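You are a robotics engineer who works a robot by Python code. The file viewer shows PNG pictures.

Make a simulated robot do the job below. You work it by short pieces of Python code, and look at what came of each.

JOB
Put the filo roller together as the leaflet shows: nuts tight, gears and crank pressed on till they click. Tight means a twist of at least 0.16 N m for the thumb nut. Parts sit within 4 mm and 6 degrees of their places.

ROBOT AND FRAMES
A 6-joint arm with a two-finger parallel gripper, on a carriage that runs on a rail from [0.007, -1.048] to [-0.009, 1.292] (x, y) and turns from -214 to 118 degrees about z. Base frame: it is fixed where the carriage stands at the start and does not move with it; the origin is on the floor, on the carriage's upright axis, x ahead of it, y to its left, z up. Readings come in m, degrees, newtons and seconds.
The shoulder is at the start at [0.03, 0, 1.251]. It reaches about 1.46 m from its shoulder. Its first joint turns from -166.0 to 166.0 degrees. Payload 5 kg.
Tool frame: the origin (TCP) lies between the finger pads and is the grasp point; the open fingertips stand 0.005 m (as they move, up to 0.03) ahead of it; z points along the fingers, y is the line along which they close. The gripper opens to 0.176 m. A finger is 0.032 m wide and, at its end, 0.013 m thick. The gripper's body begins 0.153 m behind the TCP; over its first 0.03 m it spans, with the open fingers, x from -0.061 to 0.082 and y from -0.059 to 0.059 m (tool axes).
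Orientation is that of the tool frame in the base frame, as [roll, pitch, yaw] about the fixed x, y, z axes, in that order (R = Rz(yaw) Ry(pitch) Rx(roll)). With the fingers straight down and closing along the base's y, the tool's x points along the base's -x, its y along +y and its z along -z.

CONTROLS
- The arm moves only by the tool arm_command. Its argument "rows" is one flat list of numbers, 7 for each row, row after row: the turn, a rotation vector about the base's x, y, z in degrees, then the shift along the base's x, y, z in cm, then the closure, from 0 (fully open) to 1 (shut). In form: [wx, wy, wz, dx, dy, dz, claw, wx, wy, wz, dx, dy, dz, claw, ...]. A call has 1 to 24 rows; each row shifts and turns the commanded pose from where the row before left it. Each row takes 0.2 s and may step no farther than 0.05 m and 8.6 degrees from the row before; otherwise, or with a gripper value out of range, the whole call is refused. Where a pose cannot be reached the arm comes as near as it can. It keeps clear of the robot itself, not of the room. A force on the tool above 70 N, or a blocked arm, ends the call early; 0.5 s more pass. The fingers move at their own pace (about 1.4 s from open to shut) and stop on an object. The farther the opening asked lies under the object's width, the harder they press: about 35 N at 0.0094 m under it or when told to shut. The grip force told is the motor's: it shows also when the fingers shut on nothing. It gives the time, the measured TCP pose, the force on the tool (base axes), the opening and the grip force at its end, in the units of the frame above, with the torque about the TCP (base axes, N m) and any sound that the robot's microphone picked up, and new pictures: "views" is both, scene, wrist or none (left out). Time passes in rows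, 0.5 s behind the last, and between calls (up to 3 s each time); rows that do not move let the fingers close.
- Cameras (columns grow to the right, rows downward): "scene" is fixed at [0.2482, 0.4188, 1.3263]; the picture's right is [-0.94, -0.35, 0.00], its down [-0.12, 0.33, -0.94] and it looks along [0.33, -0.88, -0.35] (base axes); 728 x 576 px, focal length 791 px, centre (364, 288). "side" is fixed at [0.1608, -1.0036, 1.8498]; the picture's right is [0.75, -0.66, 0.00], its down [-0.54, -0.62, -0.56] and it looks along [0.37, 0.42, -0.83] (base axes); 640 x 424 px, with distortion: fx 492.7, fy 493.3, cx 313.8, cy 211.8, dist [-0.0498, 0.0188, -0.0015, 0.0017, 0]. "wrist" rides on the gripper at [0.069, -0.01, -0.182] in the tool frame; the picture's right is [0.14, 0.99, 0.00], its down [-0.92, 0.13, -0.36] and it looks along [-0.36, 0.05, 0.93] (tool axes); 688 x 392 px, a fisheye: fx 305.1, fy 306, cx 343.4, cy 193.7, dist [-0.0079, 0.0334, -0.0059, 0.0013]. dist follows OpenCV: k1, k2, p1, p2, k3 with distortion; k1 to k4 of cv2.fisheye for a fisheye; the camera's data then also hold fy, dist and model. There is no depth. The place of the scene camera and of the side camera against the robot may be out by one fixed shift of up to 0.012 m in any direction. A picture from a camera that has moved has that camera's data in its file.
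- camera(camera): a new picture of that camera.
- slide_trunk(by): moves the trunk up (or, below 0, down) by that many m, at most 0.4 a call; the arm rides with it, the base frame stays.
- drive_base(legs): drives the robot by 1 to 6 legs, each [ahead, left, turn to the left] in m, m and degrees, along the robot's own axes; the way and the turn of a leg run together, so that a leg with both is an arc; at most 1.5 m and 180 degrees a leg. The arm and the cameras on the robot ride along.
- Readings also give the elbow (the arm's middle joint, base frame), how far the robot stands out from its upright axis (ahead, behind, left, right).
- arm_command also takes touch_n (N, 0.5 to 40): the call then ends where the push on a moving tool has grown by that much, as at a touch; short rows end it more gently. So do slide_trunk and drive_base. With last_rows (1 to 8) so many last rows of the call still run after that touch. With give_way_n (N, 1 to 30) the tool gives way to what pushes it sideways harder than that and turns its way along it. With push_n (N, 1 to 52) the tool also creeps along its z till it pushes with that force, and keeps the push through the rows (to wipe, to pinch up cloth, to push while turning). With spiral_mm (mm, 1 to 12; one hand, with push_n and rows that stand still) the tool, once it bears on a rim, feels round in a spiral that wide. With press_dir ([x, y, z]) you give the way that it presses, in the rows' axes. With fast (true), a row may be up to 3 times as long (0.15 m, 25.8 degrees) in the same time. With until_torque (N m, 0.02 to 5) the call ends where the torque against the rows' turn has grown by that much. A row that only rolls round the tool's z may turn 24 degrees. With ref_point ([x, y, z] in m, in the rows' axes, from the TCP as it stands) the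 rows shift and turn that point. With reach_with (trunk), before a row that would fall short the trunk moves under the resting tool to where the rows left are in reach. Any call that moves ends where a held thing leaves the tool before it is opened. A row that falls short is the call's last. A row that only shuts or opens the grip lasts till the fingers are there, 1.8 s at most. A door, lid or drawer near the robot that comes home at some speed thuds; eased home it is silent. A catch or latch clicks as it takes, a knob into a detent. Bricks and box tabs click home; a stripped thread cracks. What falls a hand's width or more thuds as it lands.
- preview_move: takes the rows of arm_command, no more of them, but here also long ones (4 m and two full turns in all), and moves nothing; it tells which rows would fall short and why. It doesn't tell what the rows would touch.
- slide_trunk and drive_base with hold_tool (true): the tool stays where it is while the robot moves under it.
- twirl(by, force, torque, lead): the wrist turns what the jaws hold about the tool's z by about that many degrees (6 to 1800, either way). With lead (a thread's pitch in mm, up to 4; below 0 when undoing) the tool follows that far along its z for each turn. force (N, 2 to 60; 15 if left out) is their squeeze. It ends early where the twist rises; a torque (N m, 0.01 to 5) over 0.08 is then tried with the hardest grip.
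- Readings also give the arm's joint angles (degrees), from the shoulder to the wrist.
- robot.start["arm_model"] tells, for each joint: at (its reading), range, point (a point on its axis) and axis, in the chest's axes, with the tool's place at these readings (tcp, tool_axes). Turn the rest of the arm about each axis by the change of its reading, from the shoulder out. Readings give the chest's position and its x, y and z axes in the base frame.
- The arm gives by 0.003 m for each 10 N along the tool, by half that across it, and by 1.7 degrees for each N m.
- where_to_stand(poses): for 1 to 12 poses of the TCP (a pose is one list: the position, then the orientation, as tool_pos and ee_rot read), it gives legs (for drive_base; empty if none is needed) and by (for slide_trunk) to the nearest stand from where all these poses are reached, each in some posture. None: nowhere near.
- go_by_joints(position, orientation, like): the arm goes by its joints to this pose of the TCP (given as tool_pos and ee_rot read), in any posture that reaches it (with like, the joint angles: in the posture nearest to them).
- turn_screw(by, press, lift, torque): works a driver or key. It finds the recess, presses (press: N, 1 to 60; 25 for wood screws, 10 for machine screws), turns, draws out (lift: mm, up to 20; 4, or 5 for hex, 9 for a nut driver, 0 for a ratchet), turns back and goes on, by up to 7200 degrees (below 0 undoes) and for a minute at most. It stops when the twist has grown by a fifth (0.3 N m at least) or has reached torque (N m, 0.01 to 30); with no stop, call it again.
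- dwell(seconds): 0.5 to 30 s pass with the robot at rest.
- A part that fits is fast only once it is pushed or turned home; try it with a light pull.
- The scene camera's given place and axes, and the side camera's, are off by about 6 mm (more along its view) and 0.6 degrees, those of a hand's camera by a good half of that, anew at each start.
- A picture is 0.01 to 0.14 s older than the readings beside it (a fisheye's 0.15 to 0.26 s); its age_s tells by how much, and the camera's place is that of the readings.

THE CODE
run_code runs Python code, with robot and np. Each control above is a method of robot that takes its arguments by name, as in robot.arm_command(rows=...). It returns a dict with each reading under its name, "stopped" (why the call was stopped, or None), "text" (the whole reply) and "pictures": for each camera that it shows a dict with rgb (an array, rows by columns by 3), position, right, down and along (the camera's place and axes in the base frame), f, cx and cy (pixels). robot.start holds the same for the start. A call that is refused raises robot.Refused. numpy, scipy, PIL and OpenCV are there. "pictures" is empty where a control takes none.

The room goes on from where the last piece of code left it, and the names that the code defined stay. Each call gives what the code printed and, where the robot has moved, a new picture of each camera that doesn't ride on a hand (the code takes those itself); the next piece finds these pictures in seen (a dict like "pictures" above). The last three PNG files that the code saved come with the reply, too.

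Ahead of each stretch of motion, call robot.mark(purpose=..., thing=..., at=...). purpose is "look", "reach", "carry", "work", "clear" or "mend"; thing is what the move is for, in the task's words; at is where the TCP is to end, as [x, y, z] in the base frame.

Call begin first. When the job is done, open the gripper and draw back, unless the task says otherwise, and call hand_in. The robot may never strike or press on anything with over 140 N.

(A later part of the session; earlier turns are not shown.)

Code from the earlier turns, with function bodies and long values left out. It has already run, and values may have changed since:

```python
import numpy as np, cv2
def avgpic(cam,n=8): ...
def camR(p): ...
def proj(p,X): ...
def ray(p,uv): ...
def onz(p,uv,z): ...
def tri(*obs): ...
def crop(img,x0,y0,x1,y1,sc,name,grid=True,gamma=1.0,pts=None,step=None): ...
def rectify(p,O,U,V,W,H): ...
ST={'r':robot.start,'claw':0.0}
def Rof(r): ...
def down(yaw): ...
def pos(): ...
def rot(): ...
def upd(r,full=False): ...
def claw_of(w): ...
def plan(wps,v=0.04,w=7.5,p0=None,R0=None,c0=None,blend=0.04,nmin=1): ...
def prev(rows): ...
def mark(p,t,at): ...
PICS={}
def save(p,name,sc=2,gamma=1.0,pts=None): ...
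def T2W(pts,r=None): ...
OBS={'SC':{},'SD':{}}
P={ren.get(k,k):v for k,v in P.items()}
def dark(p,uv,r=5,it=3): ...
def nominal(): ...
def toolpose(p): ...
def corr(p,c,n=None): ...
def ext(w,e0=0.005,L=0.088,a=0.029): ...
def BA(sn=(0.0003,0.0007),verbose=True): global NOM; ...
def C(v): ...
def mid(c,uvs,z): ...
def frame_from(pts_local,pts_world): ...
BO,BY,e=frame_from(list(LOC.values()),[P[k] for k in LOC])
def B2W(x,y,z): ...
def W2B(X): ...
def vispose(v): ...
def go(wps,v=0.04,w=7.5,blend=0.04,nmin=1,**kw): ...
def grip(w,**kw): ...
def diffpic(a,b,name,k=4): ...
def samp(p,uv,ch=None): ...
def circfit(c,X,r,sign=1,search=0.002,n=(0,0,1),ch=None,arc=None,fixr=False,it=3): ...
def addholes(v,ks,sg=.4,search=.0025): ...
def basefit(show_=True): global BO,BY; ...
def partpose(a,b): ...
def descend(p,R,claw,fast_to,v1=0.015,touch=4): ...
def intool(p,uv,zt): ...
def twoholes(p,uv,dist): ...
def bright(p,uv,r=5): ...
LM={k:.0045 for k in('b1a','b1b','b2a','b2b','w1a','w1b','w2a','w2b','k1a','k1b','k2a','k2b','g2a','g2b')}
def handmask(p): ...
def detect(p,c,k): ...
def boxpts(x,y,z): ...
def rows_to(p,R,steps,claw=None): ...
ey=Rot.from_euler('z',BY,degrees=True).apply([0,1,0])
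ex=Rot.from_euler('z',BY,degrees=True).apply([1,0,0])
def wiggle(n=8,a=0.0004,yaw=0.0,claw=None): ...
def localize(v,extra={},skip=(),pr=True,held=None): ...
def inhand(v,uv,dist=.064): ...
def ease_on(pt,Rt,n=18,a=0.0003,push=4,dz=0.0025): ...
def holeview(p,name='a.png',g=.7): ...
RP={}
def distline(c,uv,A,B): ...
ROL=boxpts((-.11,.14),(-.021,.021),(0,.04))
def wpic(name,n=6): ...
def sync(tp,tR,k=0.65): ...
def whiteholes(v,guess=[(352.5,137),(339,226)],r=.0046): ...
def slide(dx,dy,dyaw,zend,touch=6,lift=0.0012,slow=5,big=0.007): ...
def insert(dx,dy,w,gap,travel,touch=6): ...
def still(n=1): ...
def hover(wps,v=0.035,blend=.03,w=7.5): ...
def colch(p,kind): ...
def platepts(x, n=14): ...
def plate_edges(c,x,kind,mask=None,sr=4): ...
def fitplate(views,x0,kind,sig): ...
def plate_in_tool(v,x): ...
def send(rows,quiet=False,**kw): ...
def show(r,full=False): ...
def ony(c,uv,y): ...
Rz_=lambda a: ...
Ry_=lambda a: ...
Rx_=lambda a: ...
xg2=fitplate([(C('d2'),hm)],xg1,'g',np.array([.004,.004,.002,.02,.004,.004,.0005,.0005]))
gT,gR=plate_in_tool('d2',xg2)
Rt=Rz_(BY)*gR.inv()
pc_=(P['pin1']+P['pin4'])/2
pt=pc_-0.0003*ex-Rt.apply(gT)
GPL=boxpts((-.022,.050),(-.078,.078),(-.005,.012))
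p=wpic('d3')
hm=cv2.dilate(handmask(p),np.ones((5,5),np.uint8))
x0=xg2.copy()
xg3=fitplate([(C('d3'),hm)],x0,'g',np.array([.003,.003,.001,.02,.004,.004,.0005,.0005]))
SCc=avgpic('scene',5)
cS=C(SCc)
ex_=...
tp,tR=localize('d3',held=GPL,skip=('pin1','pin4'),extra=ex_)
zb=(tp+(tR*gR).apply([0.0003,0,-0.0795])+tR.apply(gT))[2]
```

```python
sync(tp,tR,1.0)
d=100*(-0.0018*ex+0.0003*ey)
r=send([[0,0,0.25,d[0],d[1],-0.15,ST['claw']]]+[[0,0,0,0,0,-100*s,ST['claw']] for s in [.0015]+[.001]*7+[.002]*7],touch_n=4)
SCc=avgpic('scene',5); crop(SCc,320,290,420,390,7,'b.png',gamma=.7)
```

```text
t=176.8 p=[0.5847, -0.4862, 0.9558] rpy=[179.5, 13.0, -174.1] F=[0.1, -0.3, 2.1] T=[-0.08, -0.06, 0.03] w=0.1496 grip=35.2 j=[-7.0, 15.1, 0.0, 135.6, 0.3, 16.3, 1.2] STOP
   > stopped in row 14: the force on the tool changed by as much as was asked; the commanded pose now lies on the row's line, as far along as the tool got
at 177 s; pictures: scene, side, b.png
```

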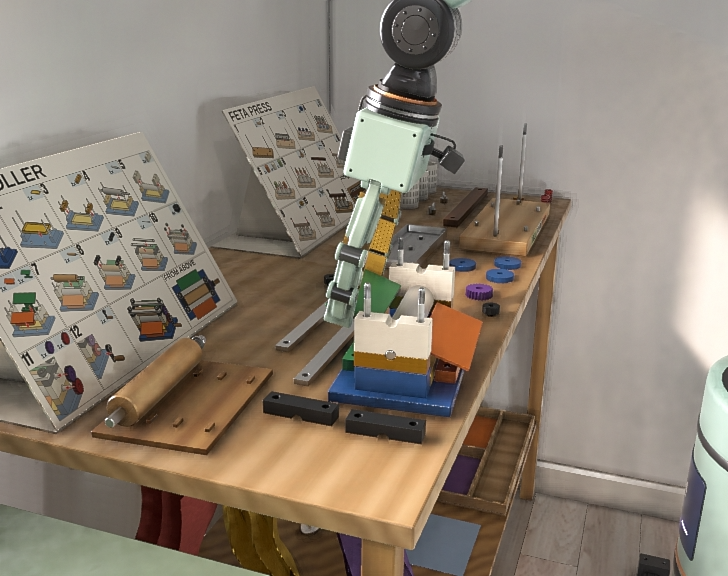

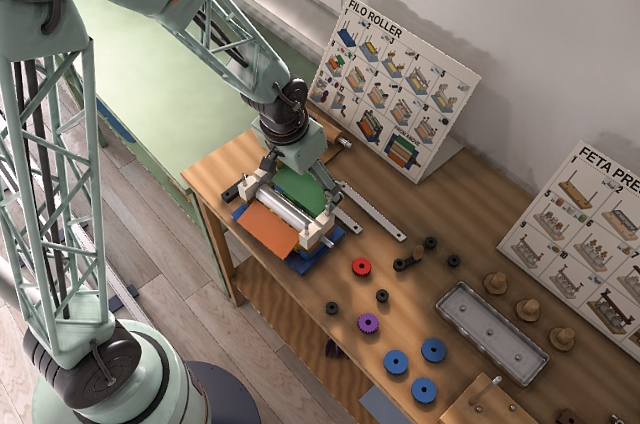

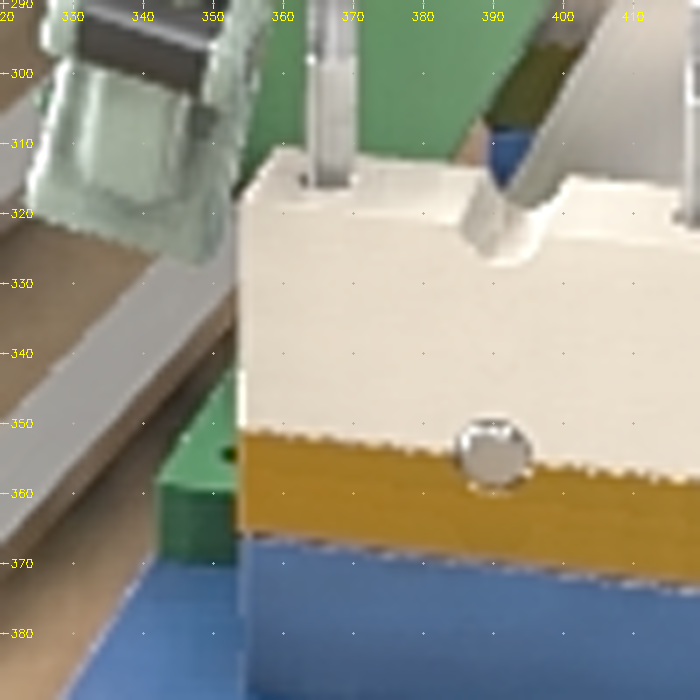

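```python
print(ony(C(SCc),[(342.3,370.2),(342.3,358.3)],.060))
LM.pop('pin1'); LM.pop('pin4')
ST['p']=ST['p']+[0.0015,0,0]
mark('clear','green chute',ST['p']+[0,0,0.09])
r=grip(0.162,quiet=True)
wc=np.array([0.7744,-0.3068])
mark('reach','wooden roller',(wc[0],wc[1],0.898))
r=hover([(ST['p']+[0.005,0,0.085],None,None),((0.70,-0.40,1.04),down(245),claw_of(0.075)),((wc[0],wc[1],1.0),down(276),claw_of(0.054)),((wc[0],wc[1],0.945),None,None)],v=0.035,blend=.03)
p=wpic('e1'); tp,tR=localize('e1')
save(p,'a.png',gamma=.8,pts=proj(C('e1'),[P[k] for k in list(OBS['e1'])]+[(0.8036,-0.3864,.8765),(0.7624,-0.3894,.8765),RP['w_tip+']]))
```

```text
[[0.0714 0.06   0.8657]
 [0.0713 0.06   0.8824]]
t=181.7 p=[0.7729, -0.3048, 0.9429] rpy=[-180.0, -0.1, -84.2] F=[-0.3, 0.6, 0.2] T=[-0.01, 0.0, -0.01] w=0.0539 grip=0.1 j=[-18.5, 34.5, 0.0, 98.1, -0.1, 47.4, -77.0] 
e1 lm 5 rms 0.17 {} n [-0.9 -0.1 -0.5 -0.5 -0.1 -0.6]
   tcp [ 0.7732 -0.3068  0.9436] base [0.2749 0.1591 0.9436] rpy [-179.98   -0.15  -84.13] vis-est mm [-1.2 -0.  -1.4] [-0.15 -0.03 -0.13]
at 182 s; pictures: scene, side, a.png
```

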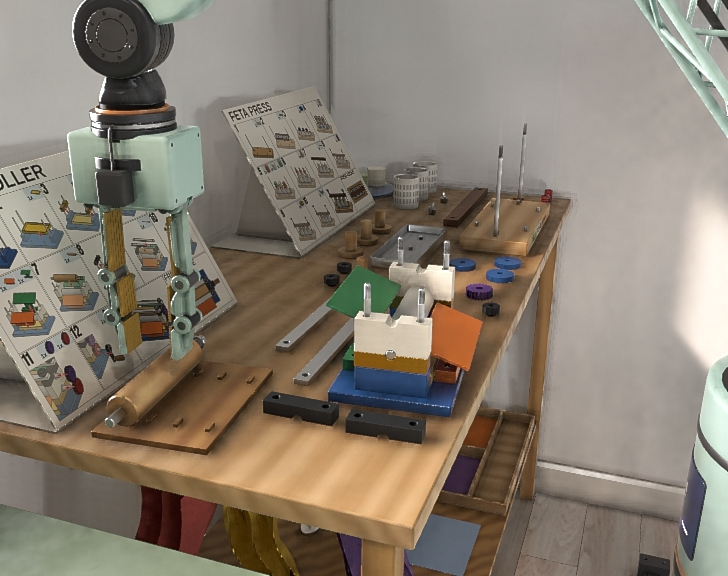

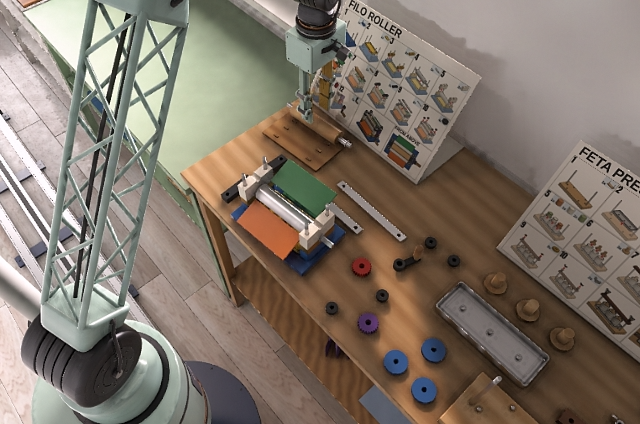

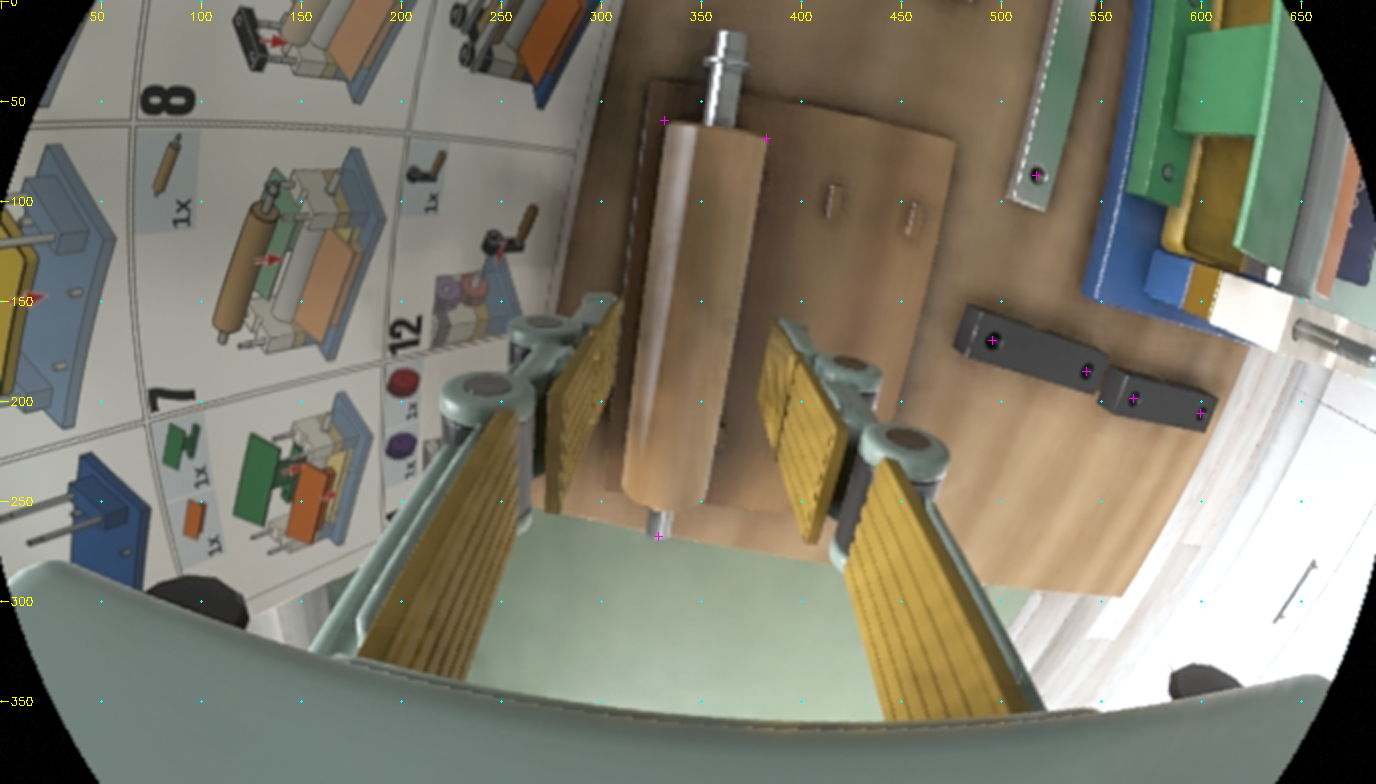

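```python
sync(tp,tR)
r=descend((0.7737,-0.3062,0.898),down(276.0),claw_of(0.054),0.027)
assert not r['stopped']
r=grip(0.0); assert 0.034<r['width']<0.043
mark('carry','wooden roller',B2W(0,0,0.9805))
r=hover([((0.7737,-0.3062,0.96),None,None),((0.70,-0.35,1.062),None,None),(B2W(0.0007,-0.0005,1.062),down(276.05),None),(B2W(0.0007,-0.0005,1.004),None,None)],v=0.033,blend=.03)
p=wpic('e2'); tp,tR=localize('e2',held=ROL)
crop(p,280,0,450,110,8,'a.png',gamma=.8); crop(p,260,240,400,330,7,'b.png',gamma=.8)
```

```text
t=184.2 p=[0.7752, -0.3068, 0.8975] rpy=[-180.0, -0.1, -84.2] F=[0.3, -0.6, 0.0] T=[0.02, 0.01, 0.0] w=0.0539 grip=0.0 j=[-18.5, 37.1, 0.0, 99.8, -0.1, 43.1, -76.9] 
t=185.0 p=[0.7753, -0.307, 0.8979] rpy=[179.9, 0.3, -84.1] F=[-0.7, 0.2, 0.1] T=[-0.02, 0.02, -0.03] w=0.0392 grip=34.8 j=[-18.3, 37.1, 0.0, 99.7, 0.5, 43.2, -77.6] 
   > mean force: [0.15, 0.05, 0.13]
t=188.8 p=[0.5175, -0.4945, 1.0028] rpy=[179.8, 0.2, -84.0] F=[0.5, 0.3, -4.2] T=[0.0, 0.03, -0.03] w=0.0392 grip=35.0 j=[-7.0, 10.9, 0.0, 131.5, 0.3, 37.9, -88.8] 
e2 lm 2 rms 0.14 {} n [-0.9  0.3  0.2  0.3  0.6  0.2]
   tcp [ 0.5181 -0.4945  1.0036] base [ 0.0012 -0.0002  1.0036] rpy [179.77   0.13 -84.04] vis-est mm [ 0.4  0.3 -0.4] [ 0.1   0.24 -0.09]
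at 189 s; pictures: scene, side, a.png, b.png
```

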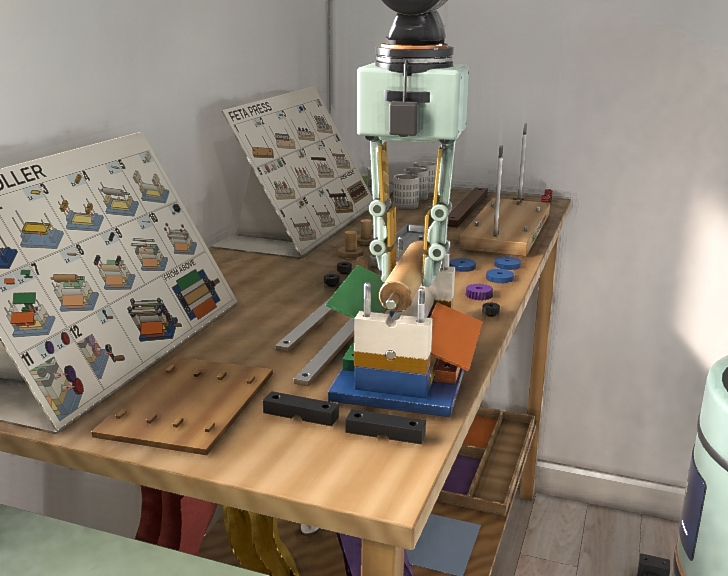

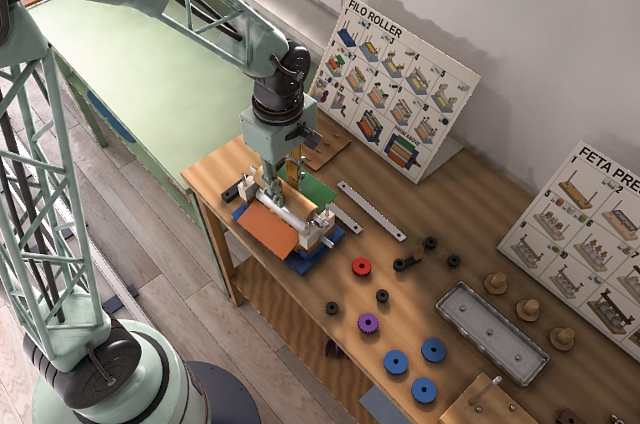

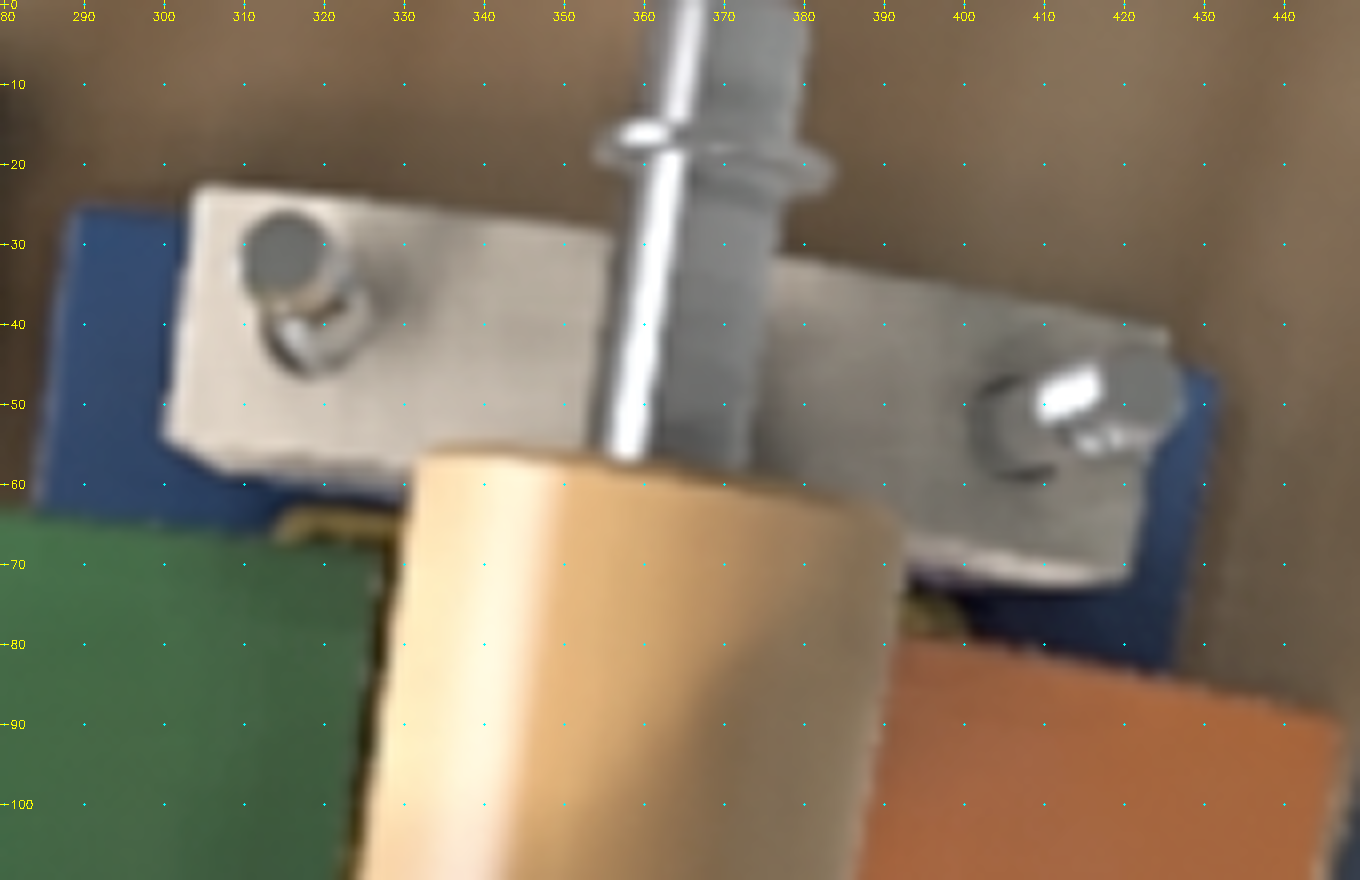

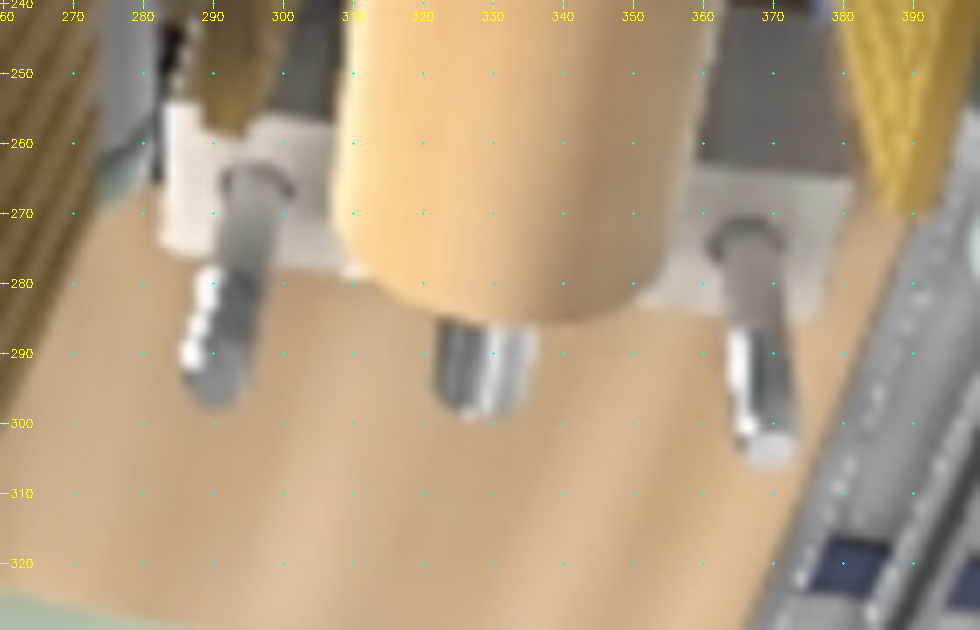

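```python
tp,tR=localize('e2',held=ROL,extra={'sC':(315.2,31.5,.4),'sD':(422,48.7,.5),'sA':(290.2,294.7,.5),'sB':(369.4,303.7,.4)})
c=C('e2'); za=tp[2]-(0.898-0.8765)
print('block',W2B(onz(c,[(299.7,54.3),(320,56.7),(396,66.7),(421.3,71.3),(303.5,22.3),(355,28.2),(380,31.5),(425.7,40.5)],0.959)).round(4).tolist())
print('roller',W2B(onz(c,[(331.5,55.7),(393.5,64.8),(353.7,19.7),(384,23.3),(354,16.3),(384,19.7)],za)).round(4).tolist(), W2B(onz(c,[(362.5,57.2)],za+.0195)))
print('far block',W2B(onz(c,[(283,253.8),(381.3,265),(282,275.5),(376.5,286)],0.959)).round(4).tolist())
print('far shaft',W2B(onz(c,[(321.7,291),(336.2,292.5)],za)).round(4).tolist(),'far body top',W2B(onz(c,[(331,285.7)],za+.0195)))
```

```text
e2 lm 6 rms 0.22 {} n [-0.1  0.2 -0.2  0.3  1.6  1.5]
   tcp [ 0.5187 -0.4946  1.0031] base [ 0.0018 -0.0004  1.0031] rpy [179.71   0.13 -83.97] vis-est mm [ 1.   0.2 -0.9] [ 0.1   0.3  -0.02]
block [[0.046, -0.0826, 0.959], [0.0311, -0.0823, 0.959], [-0.0242, -0.0832, 0.959], [-0.0435, -0.0834, 0.959], [0.0463, -0.1066, 0.959], [0.0092, -0.1066, 0.959], [-0.0089, -0.1071, 0.959], [-0.0431, -0.1071, 0.959]]
roller [[0.022, -0.0826, 0.9816], [-0.0187, -0.0828, 0.9816], [0.0111, -0.1085, 0.9816], [-0.0085, -0.1093, 0.9816], [0.0113, -0.1108, 0.9816], [-0.0082, -0.1117, 0.9816]] [ 0.0031 -0.0829  1.0011]
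far block [[0.0456, 0.0842, 0.959], [-0.0432, 0.0839, 0.959], [0.0457, 0.1088, 0.959], [-0.0435, 0.1085, 0.959]]
far shaft [[0.0076, 0.1023, 0.9816], [-0.0049, 0.1021, 0.9816]] far body top [0.0016 0.0794 1.0011]
at 189 s; pictures: none, as the robot has not moved
```

```python
sync(tp,tR,1.0)
pt=tp+0.0009*ey; pt[2]=0.976
r=send(rows_to(pt,tR,[.001,.002]),touch_n=5)
p=wpic('e3'); crop(p,280,0,450,110,6,'a.png',gamma=.8); crop(avgpic('scene',4),340,250,460,370,6,'b.png')
```

```text
t=192.1 p=[0.5168, -0.493, 0.9829] rpy=[179.6, 0.2, -83.9] F=[-1.1, -0.2, -1.6] T=[0.28, 0.05, 0.05] w=0.0392 grip=34.4 j=[-7.1, 12.6, 0.0, 132.8, 0.4, 34.9, -88.9] STOP
   > stopped in row 14: the force on the tool changed by as much as was asked; the commanded pose now lies on the row's line, as far along as the tool got
at 192 s; pictures: scene, side, a.png, b.png
```

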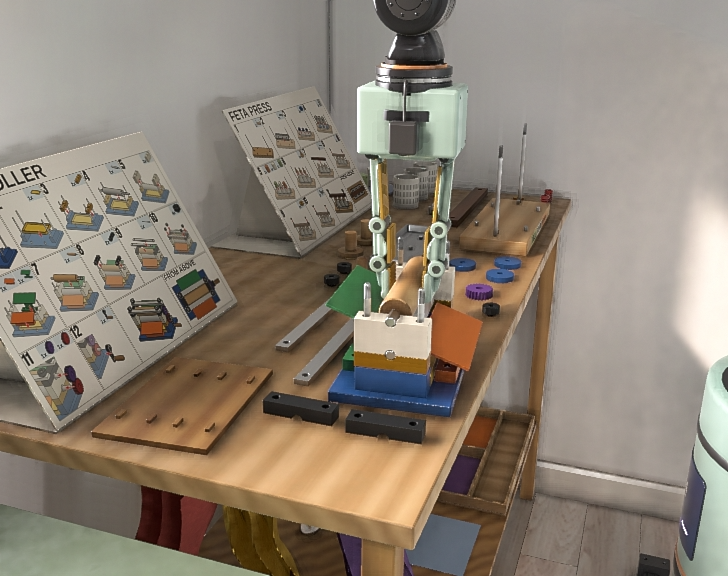

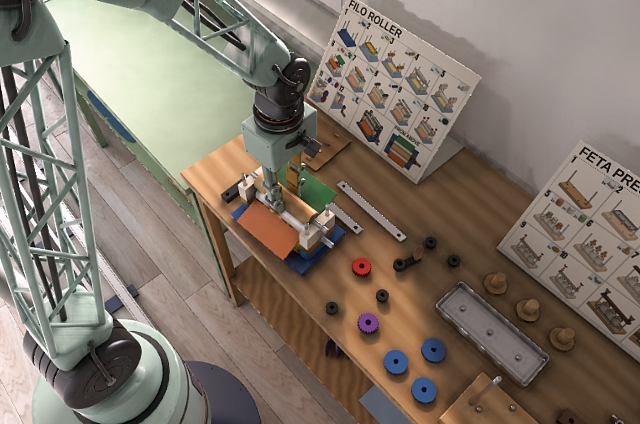

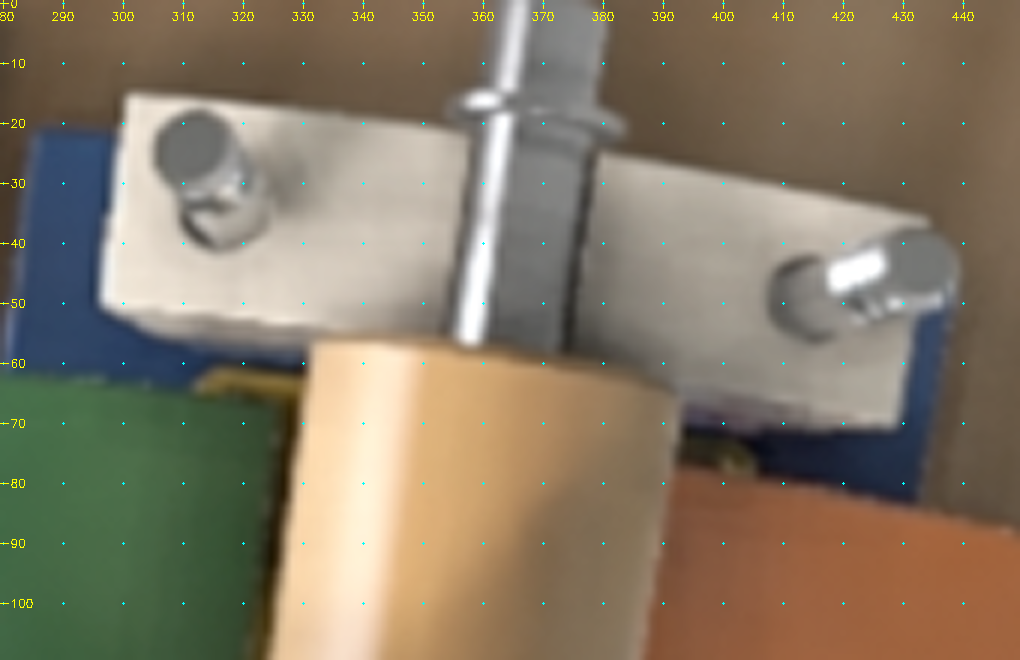

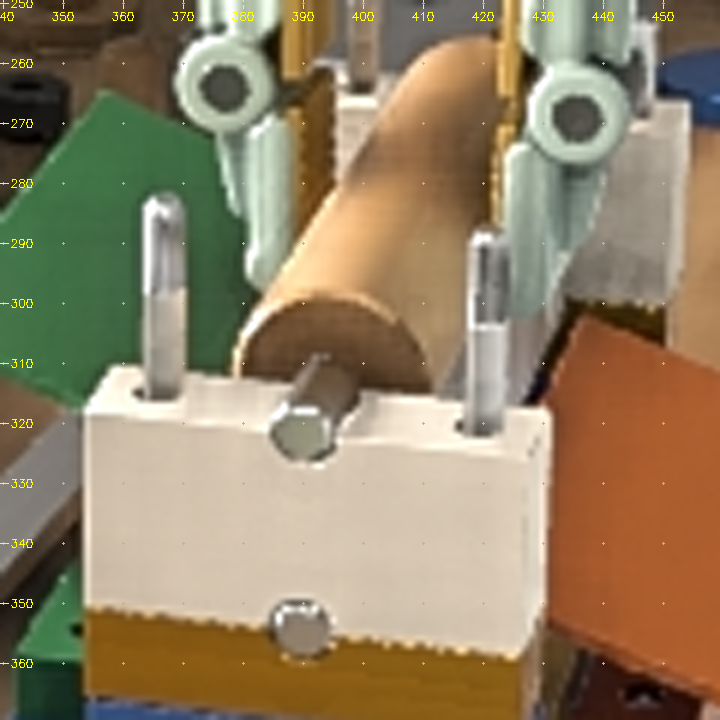

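```python
w=0.9*ex
r=send([[w[0],w[1],0,0,0,-0.17,1.0],[0,0,0,0,0,0,1.0]])
mark('clear','wooden roller',B2W(0,0,1.05))
r=grip(0.056,quiet=True)
p=wpic('e4',3); crop(p,280,0,450,110,4,'b.png',gamma=.8)
g,gy=partpose('k1a','k1b'); print(g,gy,partpose('k2a','k2b'))
gk=g+Rz_(gy).apply([-0.0017,0,0])
mark('reach','black bearing cap',(gk[0],gk[1],0.884))
ST['p']=ST['p']+[0.001,-0.0005,0]
r=hover([(ST['p']+[0,0,0.075],down(276),claw_of(0.07)),((gk[0],gk[1],1.045),down(270+gy),claw_of(0.096)),((gk[0],gk[1],0.903),None,None)],v=0.035,blend=.025)
p=wpic('f1'); tp,tR=localize('f1')
crop(p,200,90,480,260,5,'a.png',gamma=.6)
```

```text
t=192.5 p=[0.5168, -0.4928, 0.9828] rpy=[-179.9, 0.3, -84.0] F=[-4.1, -0.6, 3.1] T=[-0.32, 0.01, 0.07] w=0.0392 grip=34.4 j=[-7.0, 12.5, 0.0, 132.9, 0.5, 34.5, -89.1] 
[ 0.4913 -0.3304  0.8665] 4.602464243347812 (array([ 0.5978, -0.3336,  0.8665]), np.float64(0.28532810081035004))
t=196.6 p=[0.4886, -0.3309, 0.9006] rpy=[-179.9, 0.0, -85.3] F=[0.4, -0.6, -0.7] T=[-0.01, -0.01, -0.04] w=0.0955 grip=0.0 j=[-26.2, 20.7, 0.0, 134.7, 0.0, 24.5, -68.0] 
f1 lm 4 rms 0.14 {} n [-0.9  0.4  1.2  0.2  0.3 -0.5]
   tcp [ 0.4894 -0.3306  0.9033] base [-0.0098  0.1658  0.9033] rpy [-179.97    0.13  -85.31] vis-est mm [-0.2 -0.   0.3] [ 0.13 -0.02  0.08]
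at 197 s; pictures: scene, side, b.png, a.png
```

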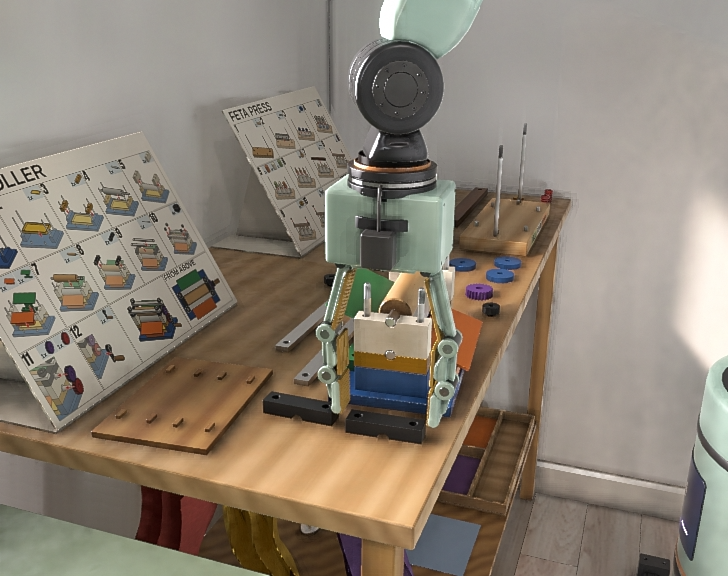

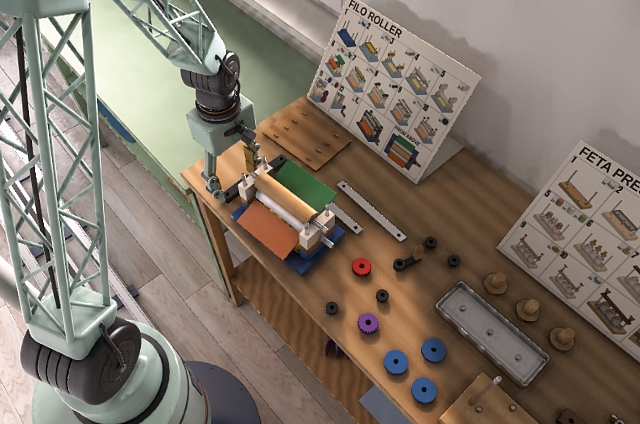

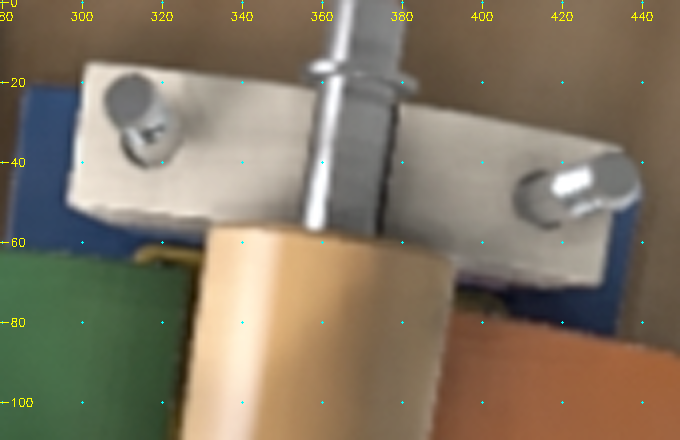

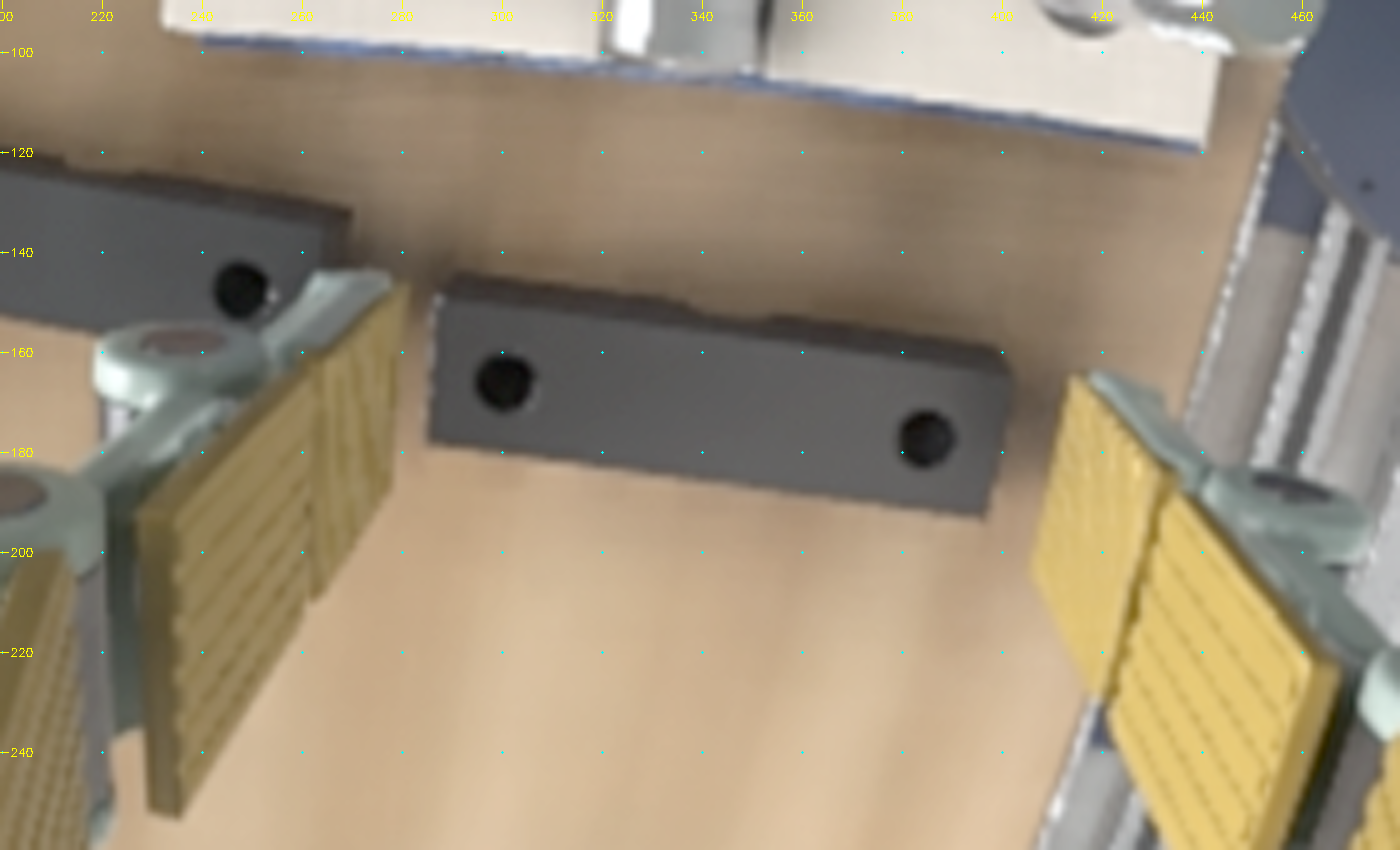

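```python
zt=tp[2]-0.8665; e=ext(p['w'])+.002
print('k1 end',intool(p,[(286.7,149),(285,178),(402,164),(396.5,193.5)],zt).round(4).tolist())
print('k2 end',intool(p,[(264.7,136.5),(269.8,131.5)],zt).round(4).tolist(),intool(p,[(269.8,131.5)],zt+.016))
print('finger',e,intool(p,[(281.7,146),(278,188),(413.5,164.5),(405.7,204)],e).round(4).tolist(),intool(p,[(262.5,145)],e-.004))
```

```text
k1 end [[0.012, -0.0455, 0.0368], [-0.0109, -0.045, 0.0368], [0.0124, 0.0414, 0.0368], [-0.0115, 0.0419, 0.0368]]
k2 end [[0.0195, -0.063, 0.0368], [0.0237, -0.0594, 0.0368]] [ 0.0204 -0.063   0.0528]
finger 0.02768763192431456 [[0.0161, -0.0478, 0.0277], [-0.0161, -0.0483, 0.0277], [0.0157, 0.0478, 0.0277], [-0.0156, 0.0486, 0.0277]] [ 0.0162 -0.061   0.0237]
at 197 s; pictures: none, as the robot has not moved
```

```python
sync(tp,tR)
r=go([((tp[0],tp[1],0.8825),None,None)],v=0.003,touch_n=3)
assert not r['stopped']
r=grip(0.074); r=send(still(2),quiet=True)
LM.pop('k1a'); LM.pop('k1b')
p=wpic('f2'); CAP=boxpts((-.013,.013),(-.046,.046),(.014,.034)); tp,tR=localize('f2',held=CAP)
crop(p,200,100,480,240,4,'a.png',gamma=.6)
def capholes(v,guess=[(297,175),(389,187.5)]):
    p=PICS[v]; c=C(v); tp,tR=vispose(v); h=twoholes(p,[dark(p,g_,9) for g_ in guess],.064); out=[]
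    for x in h:
        X,rr,e=circfit(c,tp+tR.apply(x),.0046,search=.0015); out.append(proj(c,X)[0]); print('   hole',out[-1].round(2),round(rr*1000,2),round(e,2))
    return inhand(v,out[::-1])
h=capholes('f2')
```

```text
t=199.2 p=[0.4904, -0.3318, 0.8818] rpy=[-179.8, 0.0, -85.3] F=[-0.2, 0.2, 1.6] T=[0.01, -0.02, 0.03] w=0.0955 grip=0.1 j=[-26.2, 22.6, 0.0, 135.5, -0.1, 21.7, -68.1] STOP
   > stopped in row 9: the force on the tool changed by as much as was asked; the commanded pose now lies on the row's line, as far along as the tool got
Traceback (most recent call last):
  File "code85", line 4, in <module>
    assert not r['stopped']
           ^^^^^^^^^^^^^^^^
AssertionError
at 199 s; pictures: scene, side
```

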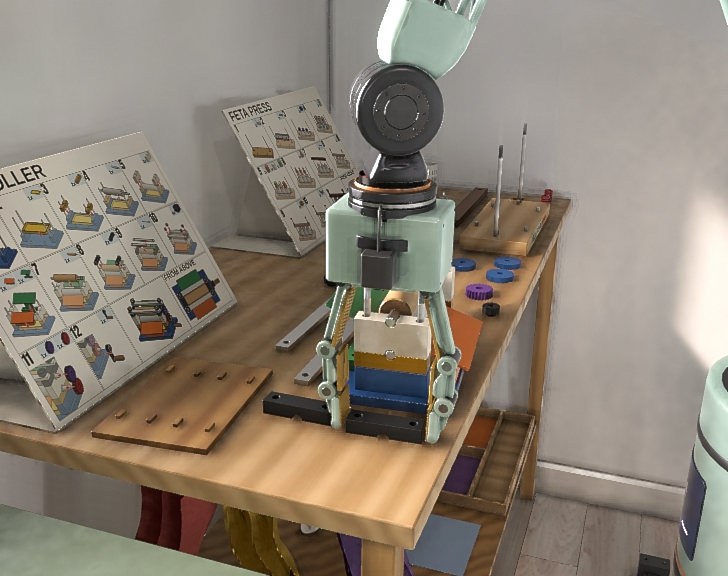

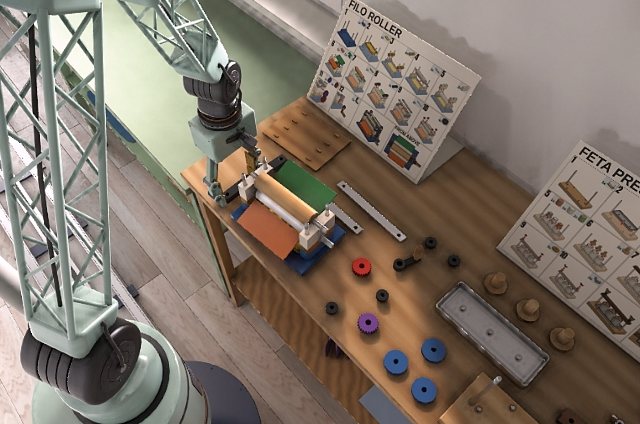

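```python
p=wpic('f2'); tp,tR=localize('f2')
crop(p,200,100,480,240,4,'a.png',gamma=.6); SCc=avgpic('scene',4); crop(SCc,300,380,460,455,8,'b.png',gamma=.7)
```

```text
f2 lm 4 rms 0.09 {} n [-0.2  0.8 -0.   0.3 -0.2  0.9]
   tcp [ 0.4899 -0.3311  0.8823] base [-0.0094  0.1653  0.8823] rpy [-179.88   -0.07  -85.33] vis-est mm [-0.5  0.7  0.5] [-0.08  0.08 -0.03]
at 199 s; pictures: a.png, b.png
```

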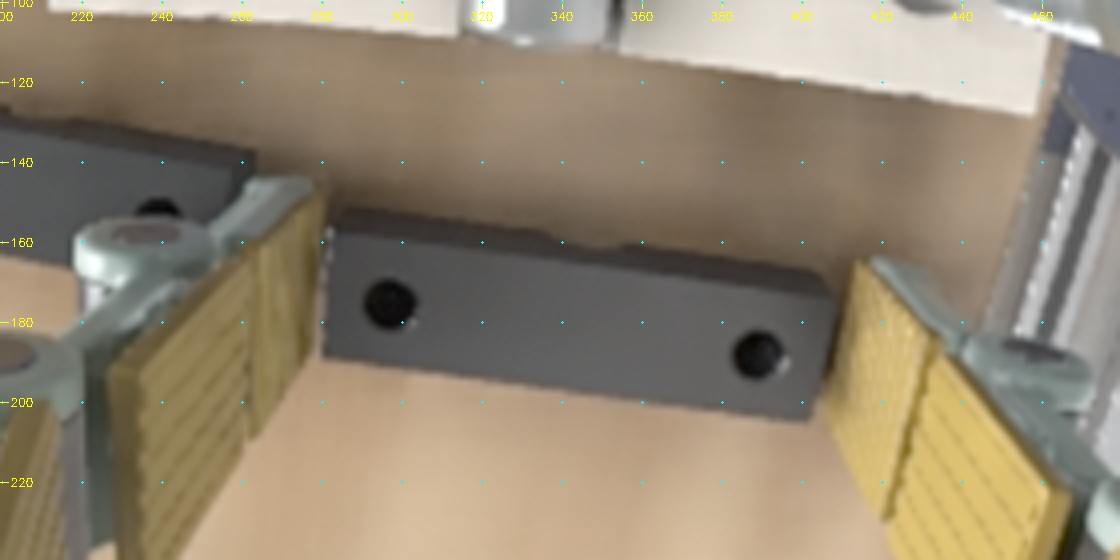

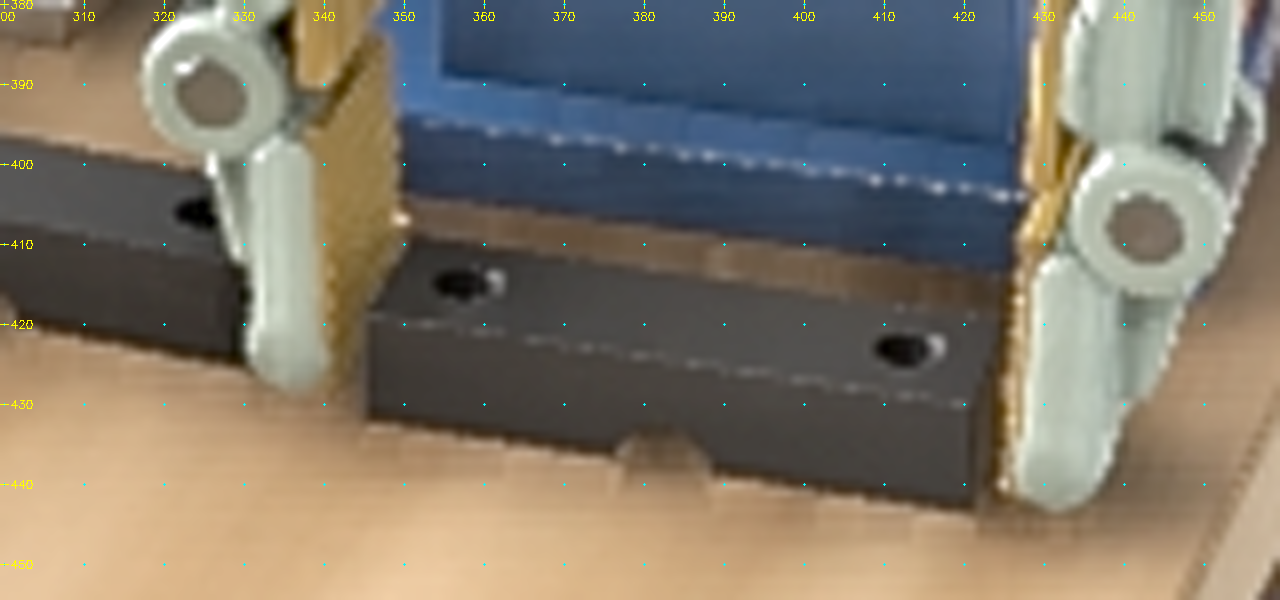

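```python
sync(tp,tR,1.0); OBS.pop('f2')
r=grip(0.074); assert 0.084<r['width']<0.092
LM.pop('k1a'); LM.pop('k1b')
CAP=boxpts((-.013,.013),(-.046,.046),(.014,.034))
def capholes(v,guess=[(299,176),(391,188.5)]):
    p=PICS[v]; c=C(v); tp,tR=vispose(v); h=twoholes(p,[dark(p,g_,9) for g_ in guess],.064); out=[]
    for x in h:
        X,rr,e=circfit(c,tp+tR.apply(x),.0046,search=.0015); out.append(proj(c,X)[0]); print('   hole',out[-1].round(2),round(rr*1000,2),round(e,2))
    return inhand(v,out[::-1])
mark('carry','black bearing cap',B2W(0,0.095,0.991))
r=hover([(ST['p']+[0,0,0.11],None,None),(B2W(0.0007,0.15,1.038),down(276.15),None),(B2W(0.0007,0.125,1.037),None,None)],v=0.03,blend=.03)
p=wpic('f3'); tp,tR=localize('f3',held=CAP); h=capholes('f3')
crop(p,250,90,440,215,7,'a.png',gamma=.7,pts=proj(C('f3'),[P['sA'],P['sB']]))
```

```text
t=199.9 p=[0.4905, -0.3318, 0.8819] rpy=[-179.8, 0.0, -85.3] F=[0.1, 0.2, -0.3] T=[0.01, 0.0, -0.01] w=0.0881 grip=35.1 j=[-26.2, 22.6, 0.0, 135.5, -0.1, 21.7, -68.0] 
   > mean force: [0.26, -0.39, 0.32]
t=202.1 p=[0.5045, -0.369, 1.0374] rpy=[-179.7, 0.1, -83.7] F=[0.3, 0.8, 0.2] T=[0.02, 0.01, 0.01] w=0.0881 grip=34.1 j=[-21.6, 9.6, 0.0, 127.6, 0.0, 42.5, -74.4] 
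   tcp [ 0.5056 -0.3691  1.0373] base [0.0021 0.1258 1.0373] rpy [-179.76    0.04  -83.62] vis-est mm [1.3 1.  0.3] [ 0.07 -0.23  0.23]
   hole [298.16 176.98] 4.21 0.27
   hole [390.11 189.9 ] 3.61 0.3
f3 holes tool [[-0.0014, 0.0316, 0.0145], [-0.0008, -0.0324, 0.0145]] centre base [0.0026 0.1269 1.0227] yaw rel -0.25
at 202 s; pictures: scene, side, a.png
```

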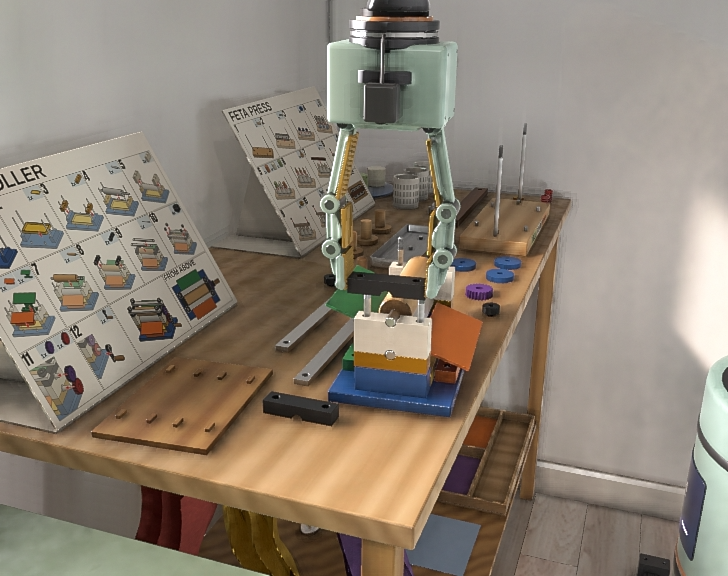

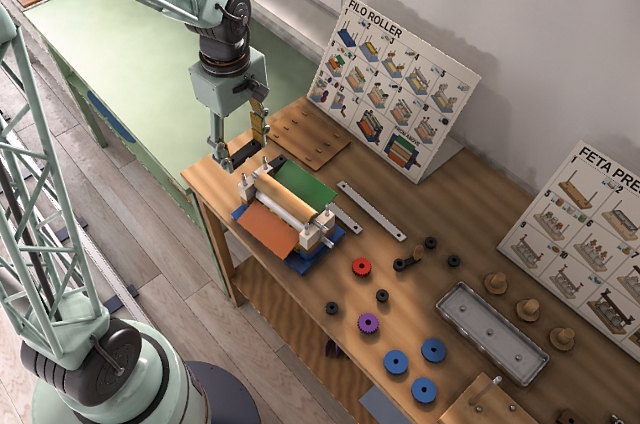

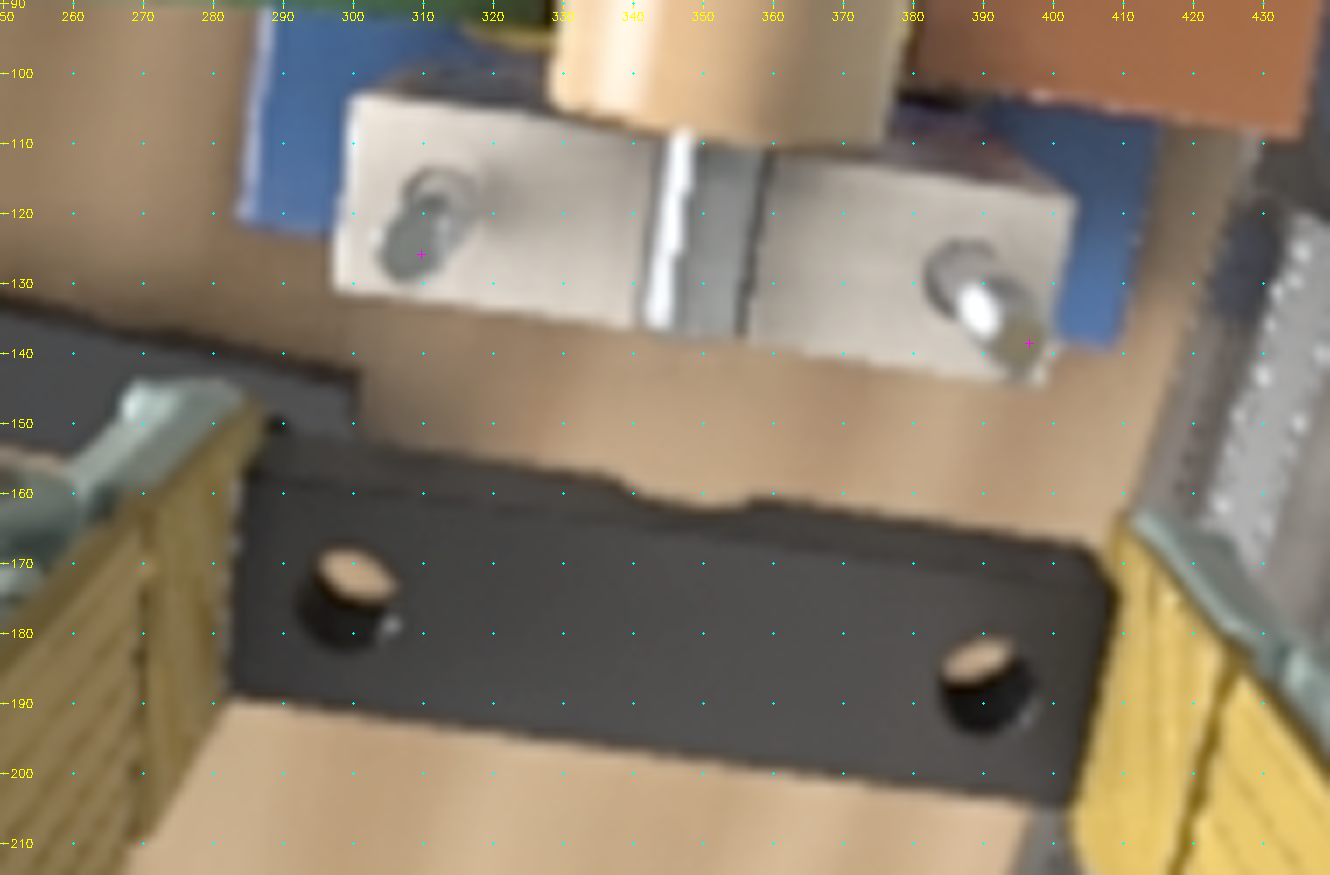

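```python
tp,tR=localize('f3',held=CAP,extra={'sA':(308.3,125.2,.3),'sB':(395,138.3,.4),'basec4':(283.8,121.3,1),'basec1':(409.7,139.8,1)})
h=inhand('f3',[(390.6,187.7),(299.2,175.2)])
print('edges',intool(p,[(290,158),(404,174),(286,189.5),(398,204.5)],h[0,2]).round(4).tolist())
for k,uv in{'wA1':(299.5,103),'wB1':(403.3,117.8),'wA2':(297.2,131),'wB2':(399,144.5)}.items(): P[k]=onz(C('f3'),uv,0.959); print(k,W2B(P[k]))
sync(tp,tR,1.0)
def aim(h,a,b,dz=0.016):
    """tool pose that puts the bottom of holes h (tool frame; order -x,+x) over the points a (-x), b (+x)"""
    hb=h+[0,0,dz]; R0=ST['R']; d=R0.apply(hb[1]-hb[0]); t=b-a
    R1=Rz_(np.degrees(np.arctan2(t[1],t[0])-np.arctan2(d[1],d[0])))*R0; pt=(a+b)/2-R1.apply(hb.mean(0)); return pt,R1
pt,Rt=aim(h,P['sB'],P['sA']); print(W2B(pt),Rt.as_euler('xyz',degrees=True)); pt[2]=1.036
r=hover([(pt,Rt,None)],v=0.012)
p=wpic('f4'); crop(p,250,90,440,215,7,'a.png',gamma=.7,pts=proj(C('f4'),[P[k] for k in('wA1','wB1','wA2','wB2','sA','sB')]))
```

```text
f3 lm 4 rms 0.4 {} n [-1.   0.1  0.1  0.2  0.6  0.8]
   tcp [ 0.5044 -0.369   1.0374] base [0.001  0.126  1.0374] rpy [-179.79    0.06  -83.57] vis-est mm [0.2 1.1 0.4] [ 0.08 -0.2   0.28]
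f3 holes tool [[-0.0004, 0.032, 0.0163], [-0.0001, -0.032, 0.0163]] centre base [0.0011 0.1263 1.0211] yaw rel 0.04
edges [[0.0113, -0.0394, 0.0163], [0.0109, 0.0394, 0.0163], [-0.0119, -0.0404, 0.0163], [-0.0122, 0.0399, 0.0163]]
wA1 [0.0466 0.0835 0.959 ]
wB1 [-0.0431  0.0831  0.959 ]
wA2 [0.0458 0.108  0.959 ]
wB2 [-0.0438  0.107   0.959 ]
[0.0006 0.0945 1.0326] [-179.794     0.0582  -83.613 ]
t=203.5 p=[0.5078, -0.4006, 1.0367] rpy=[-179.8, 0.1, -83.7] F=[-0.3, -0.7, -0.4] T=[-0.04, 0.0, -0.03] w=0.0879 grip=35.1 j=[-18.1, 9.2, 0.0, 128.5, -0.1, 42.1, -77.8]
at 204 s; pictures: scene, side, a.png
```

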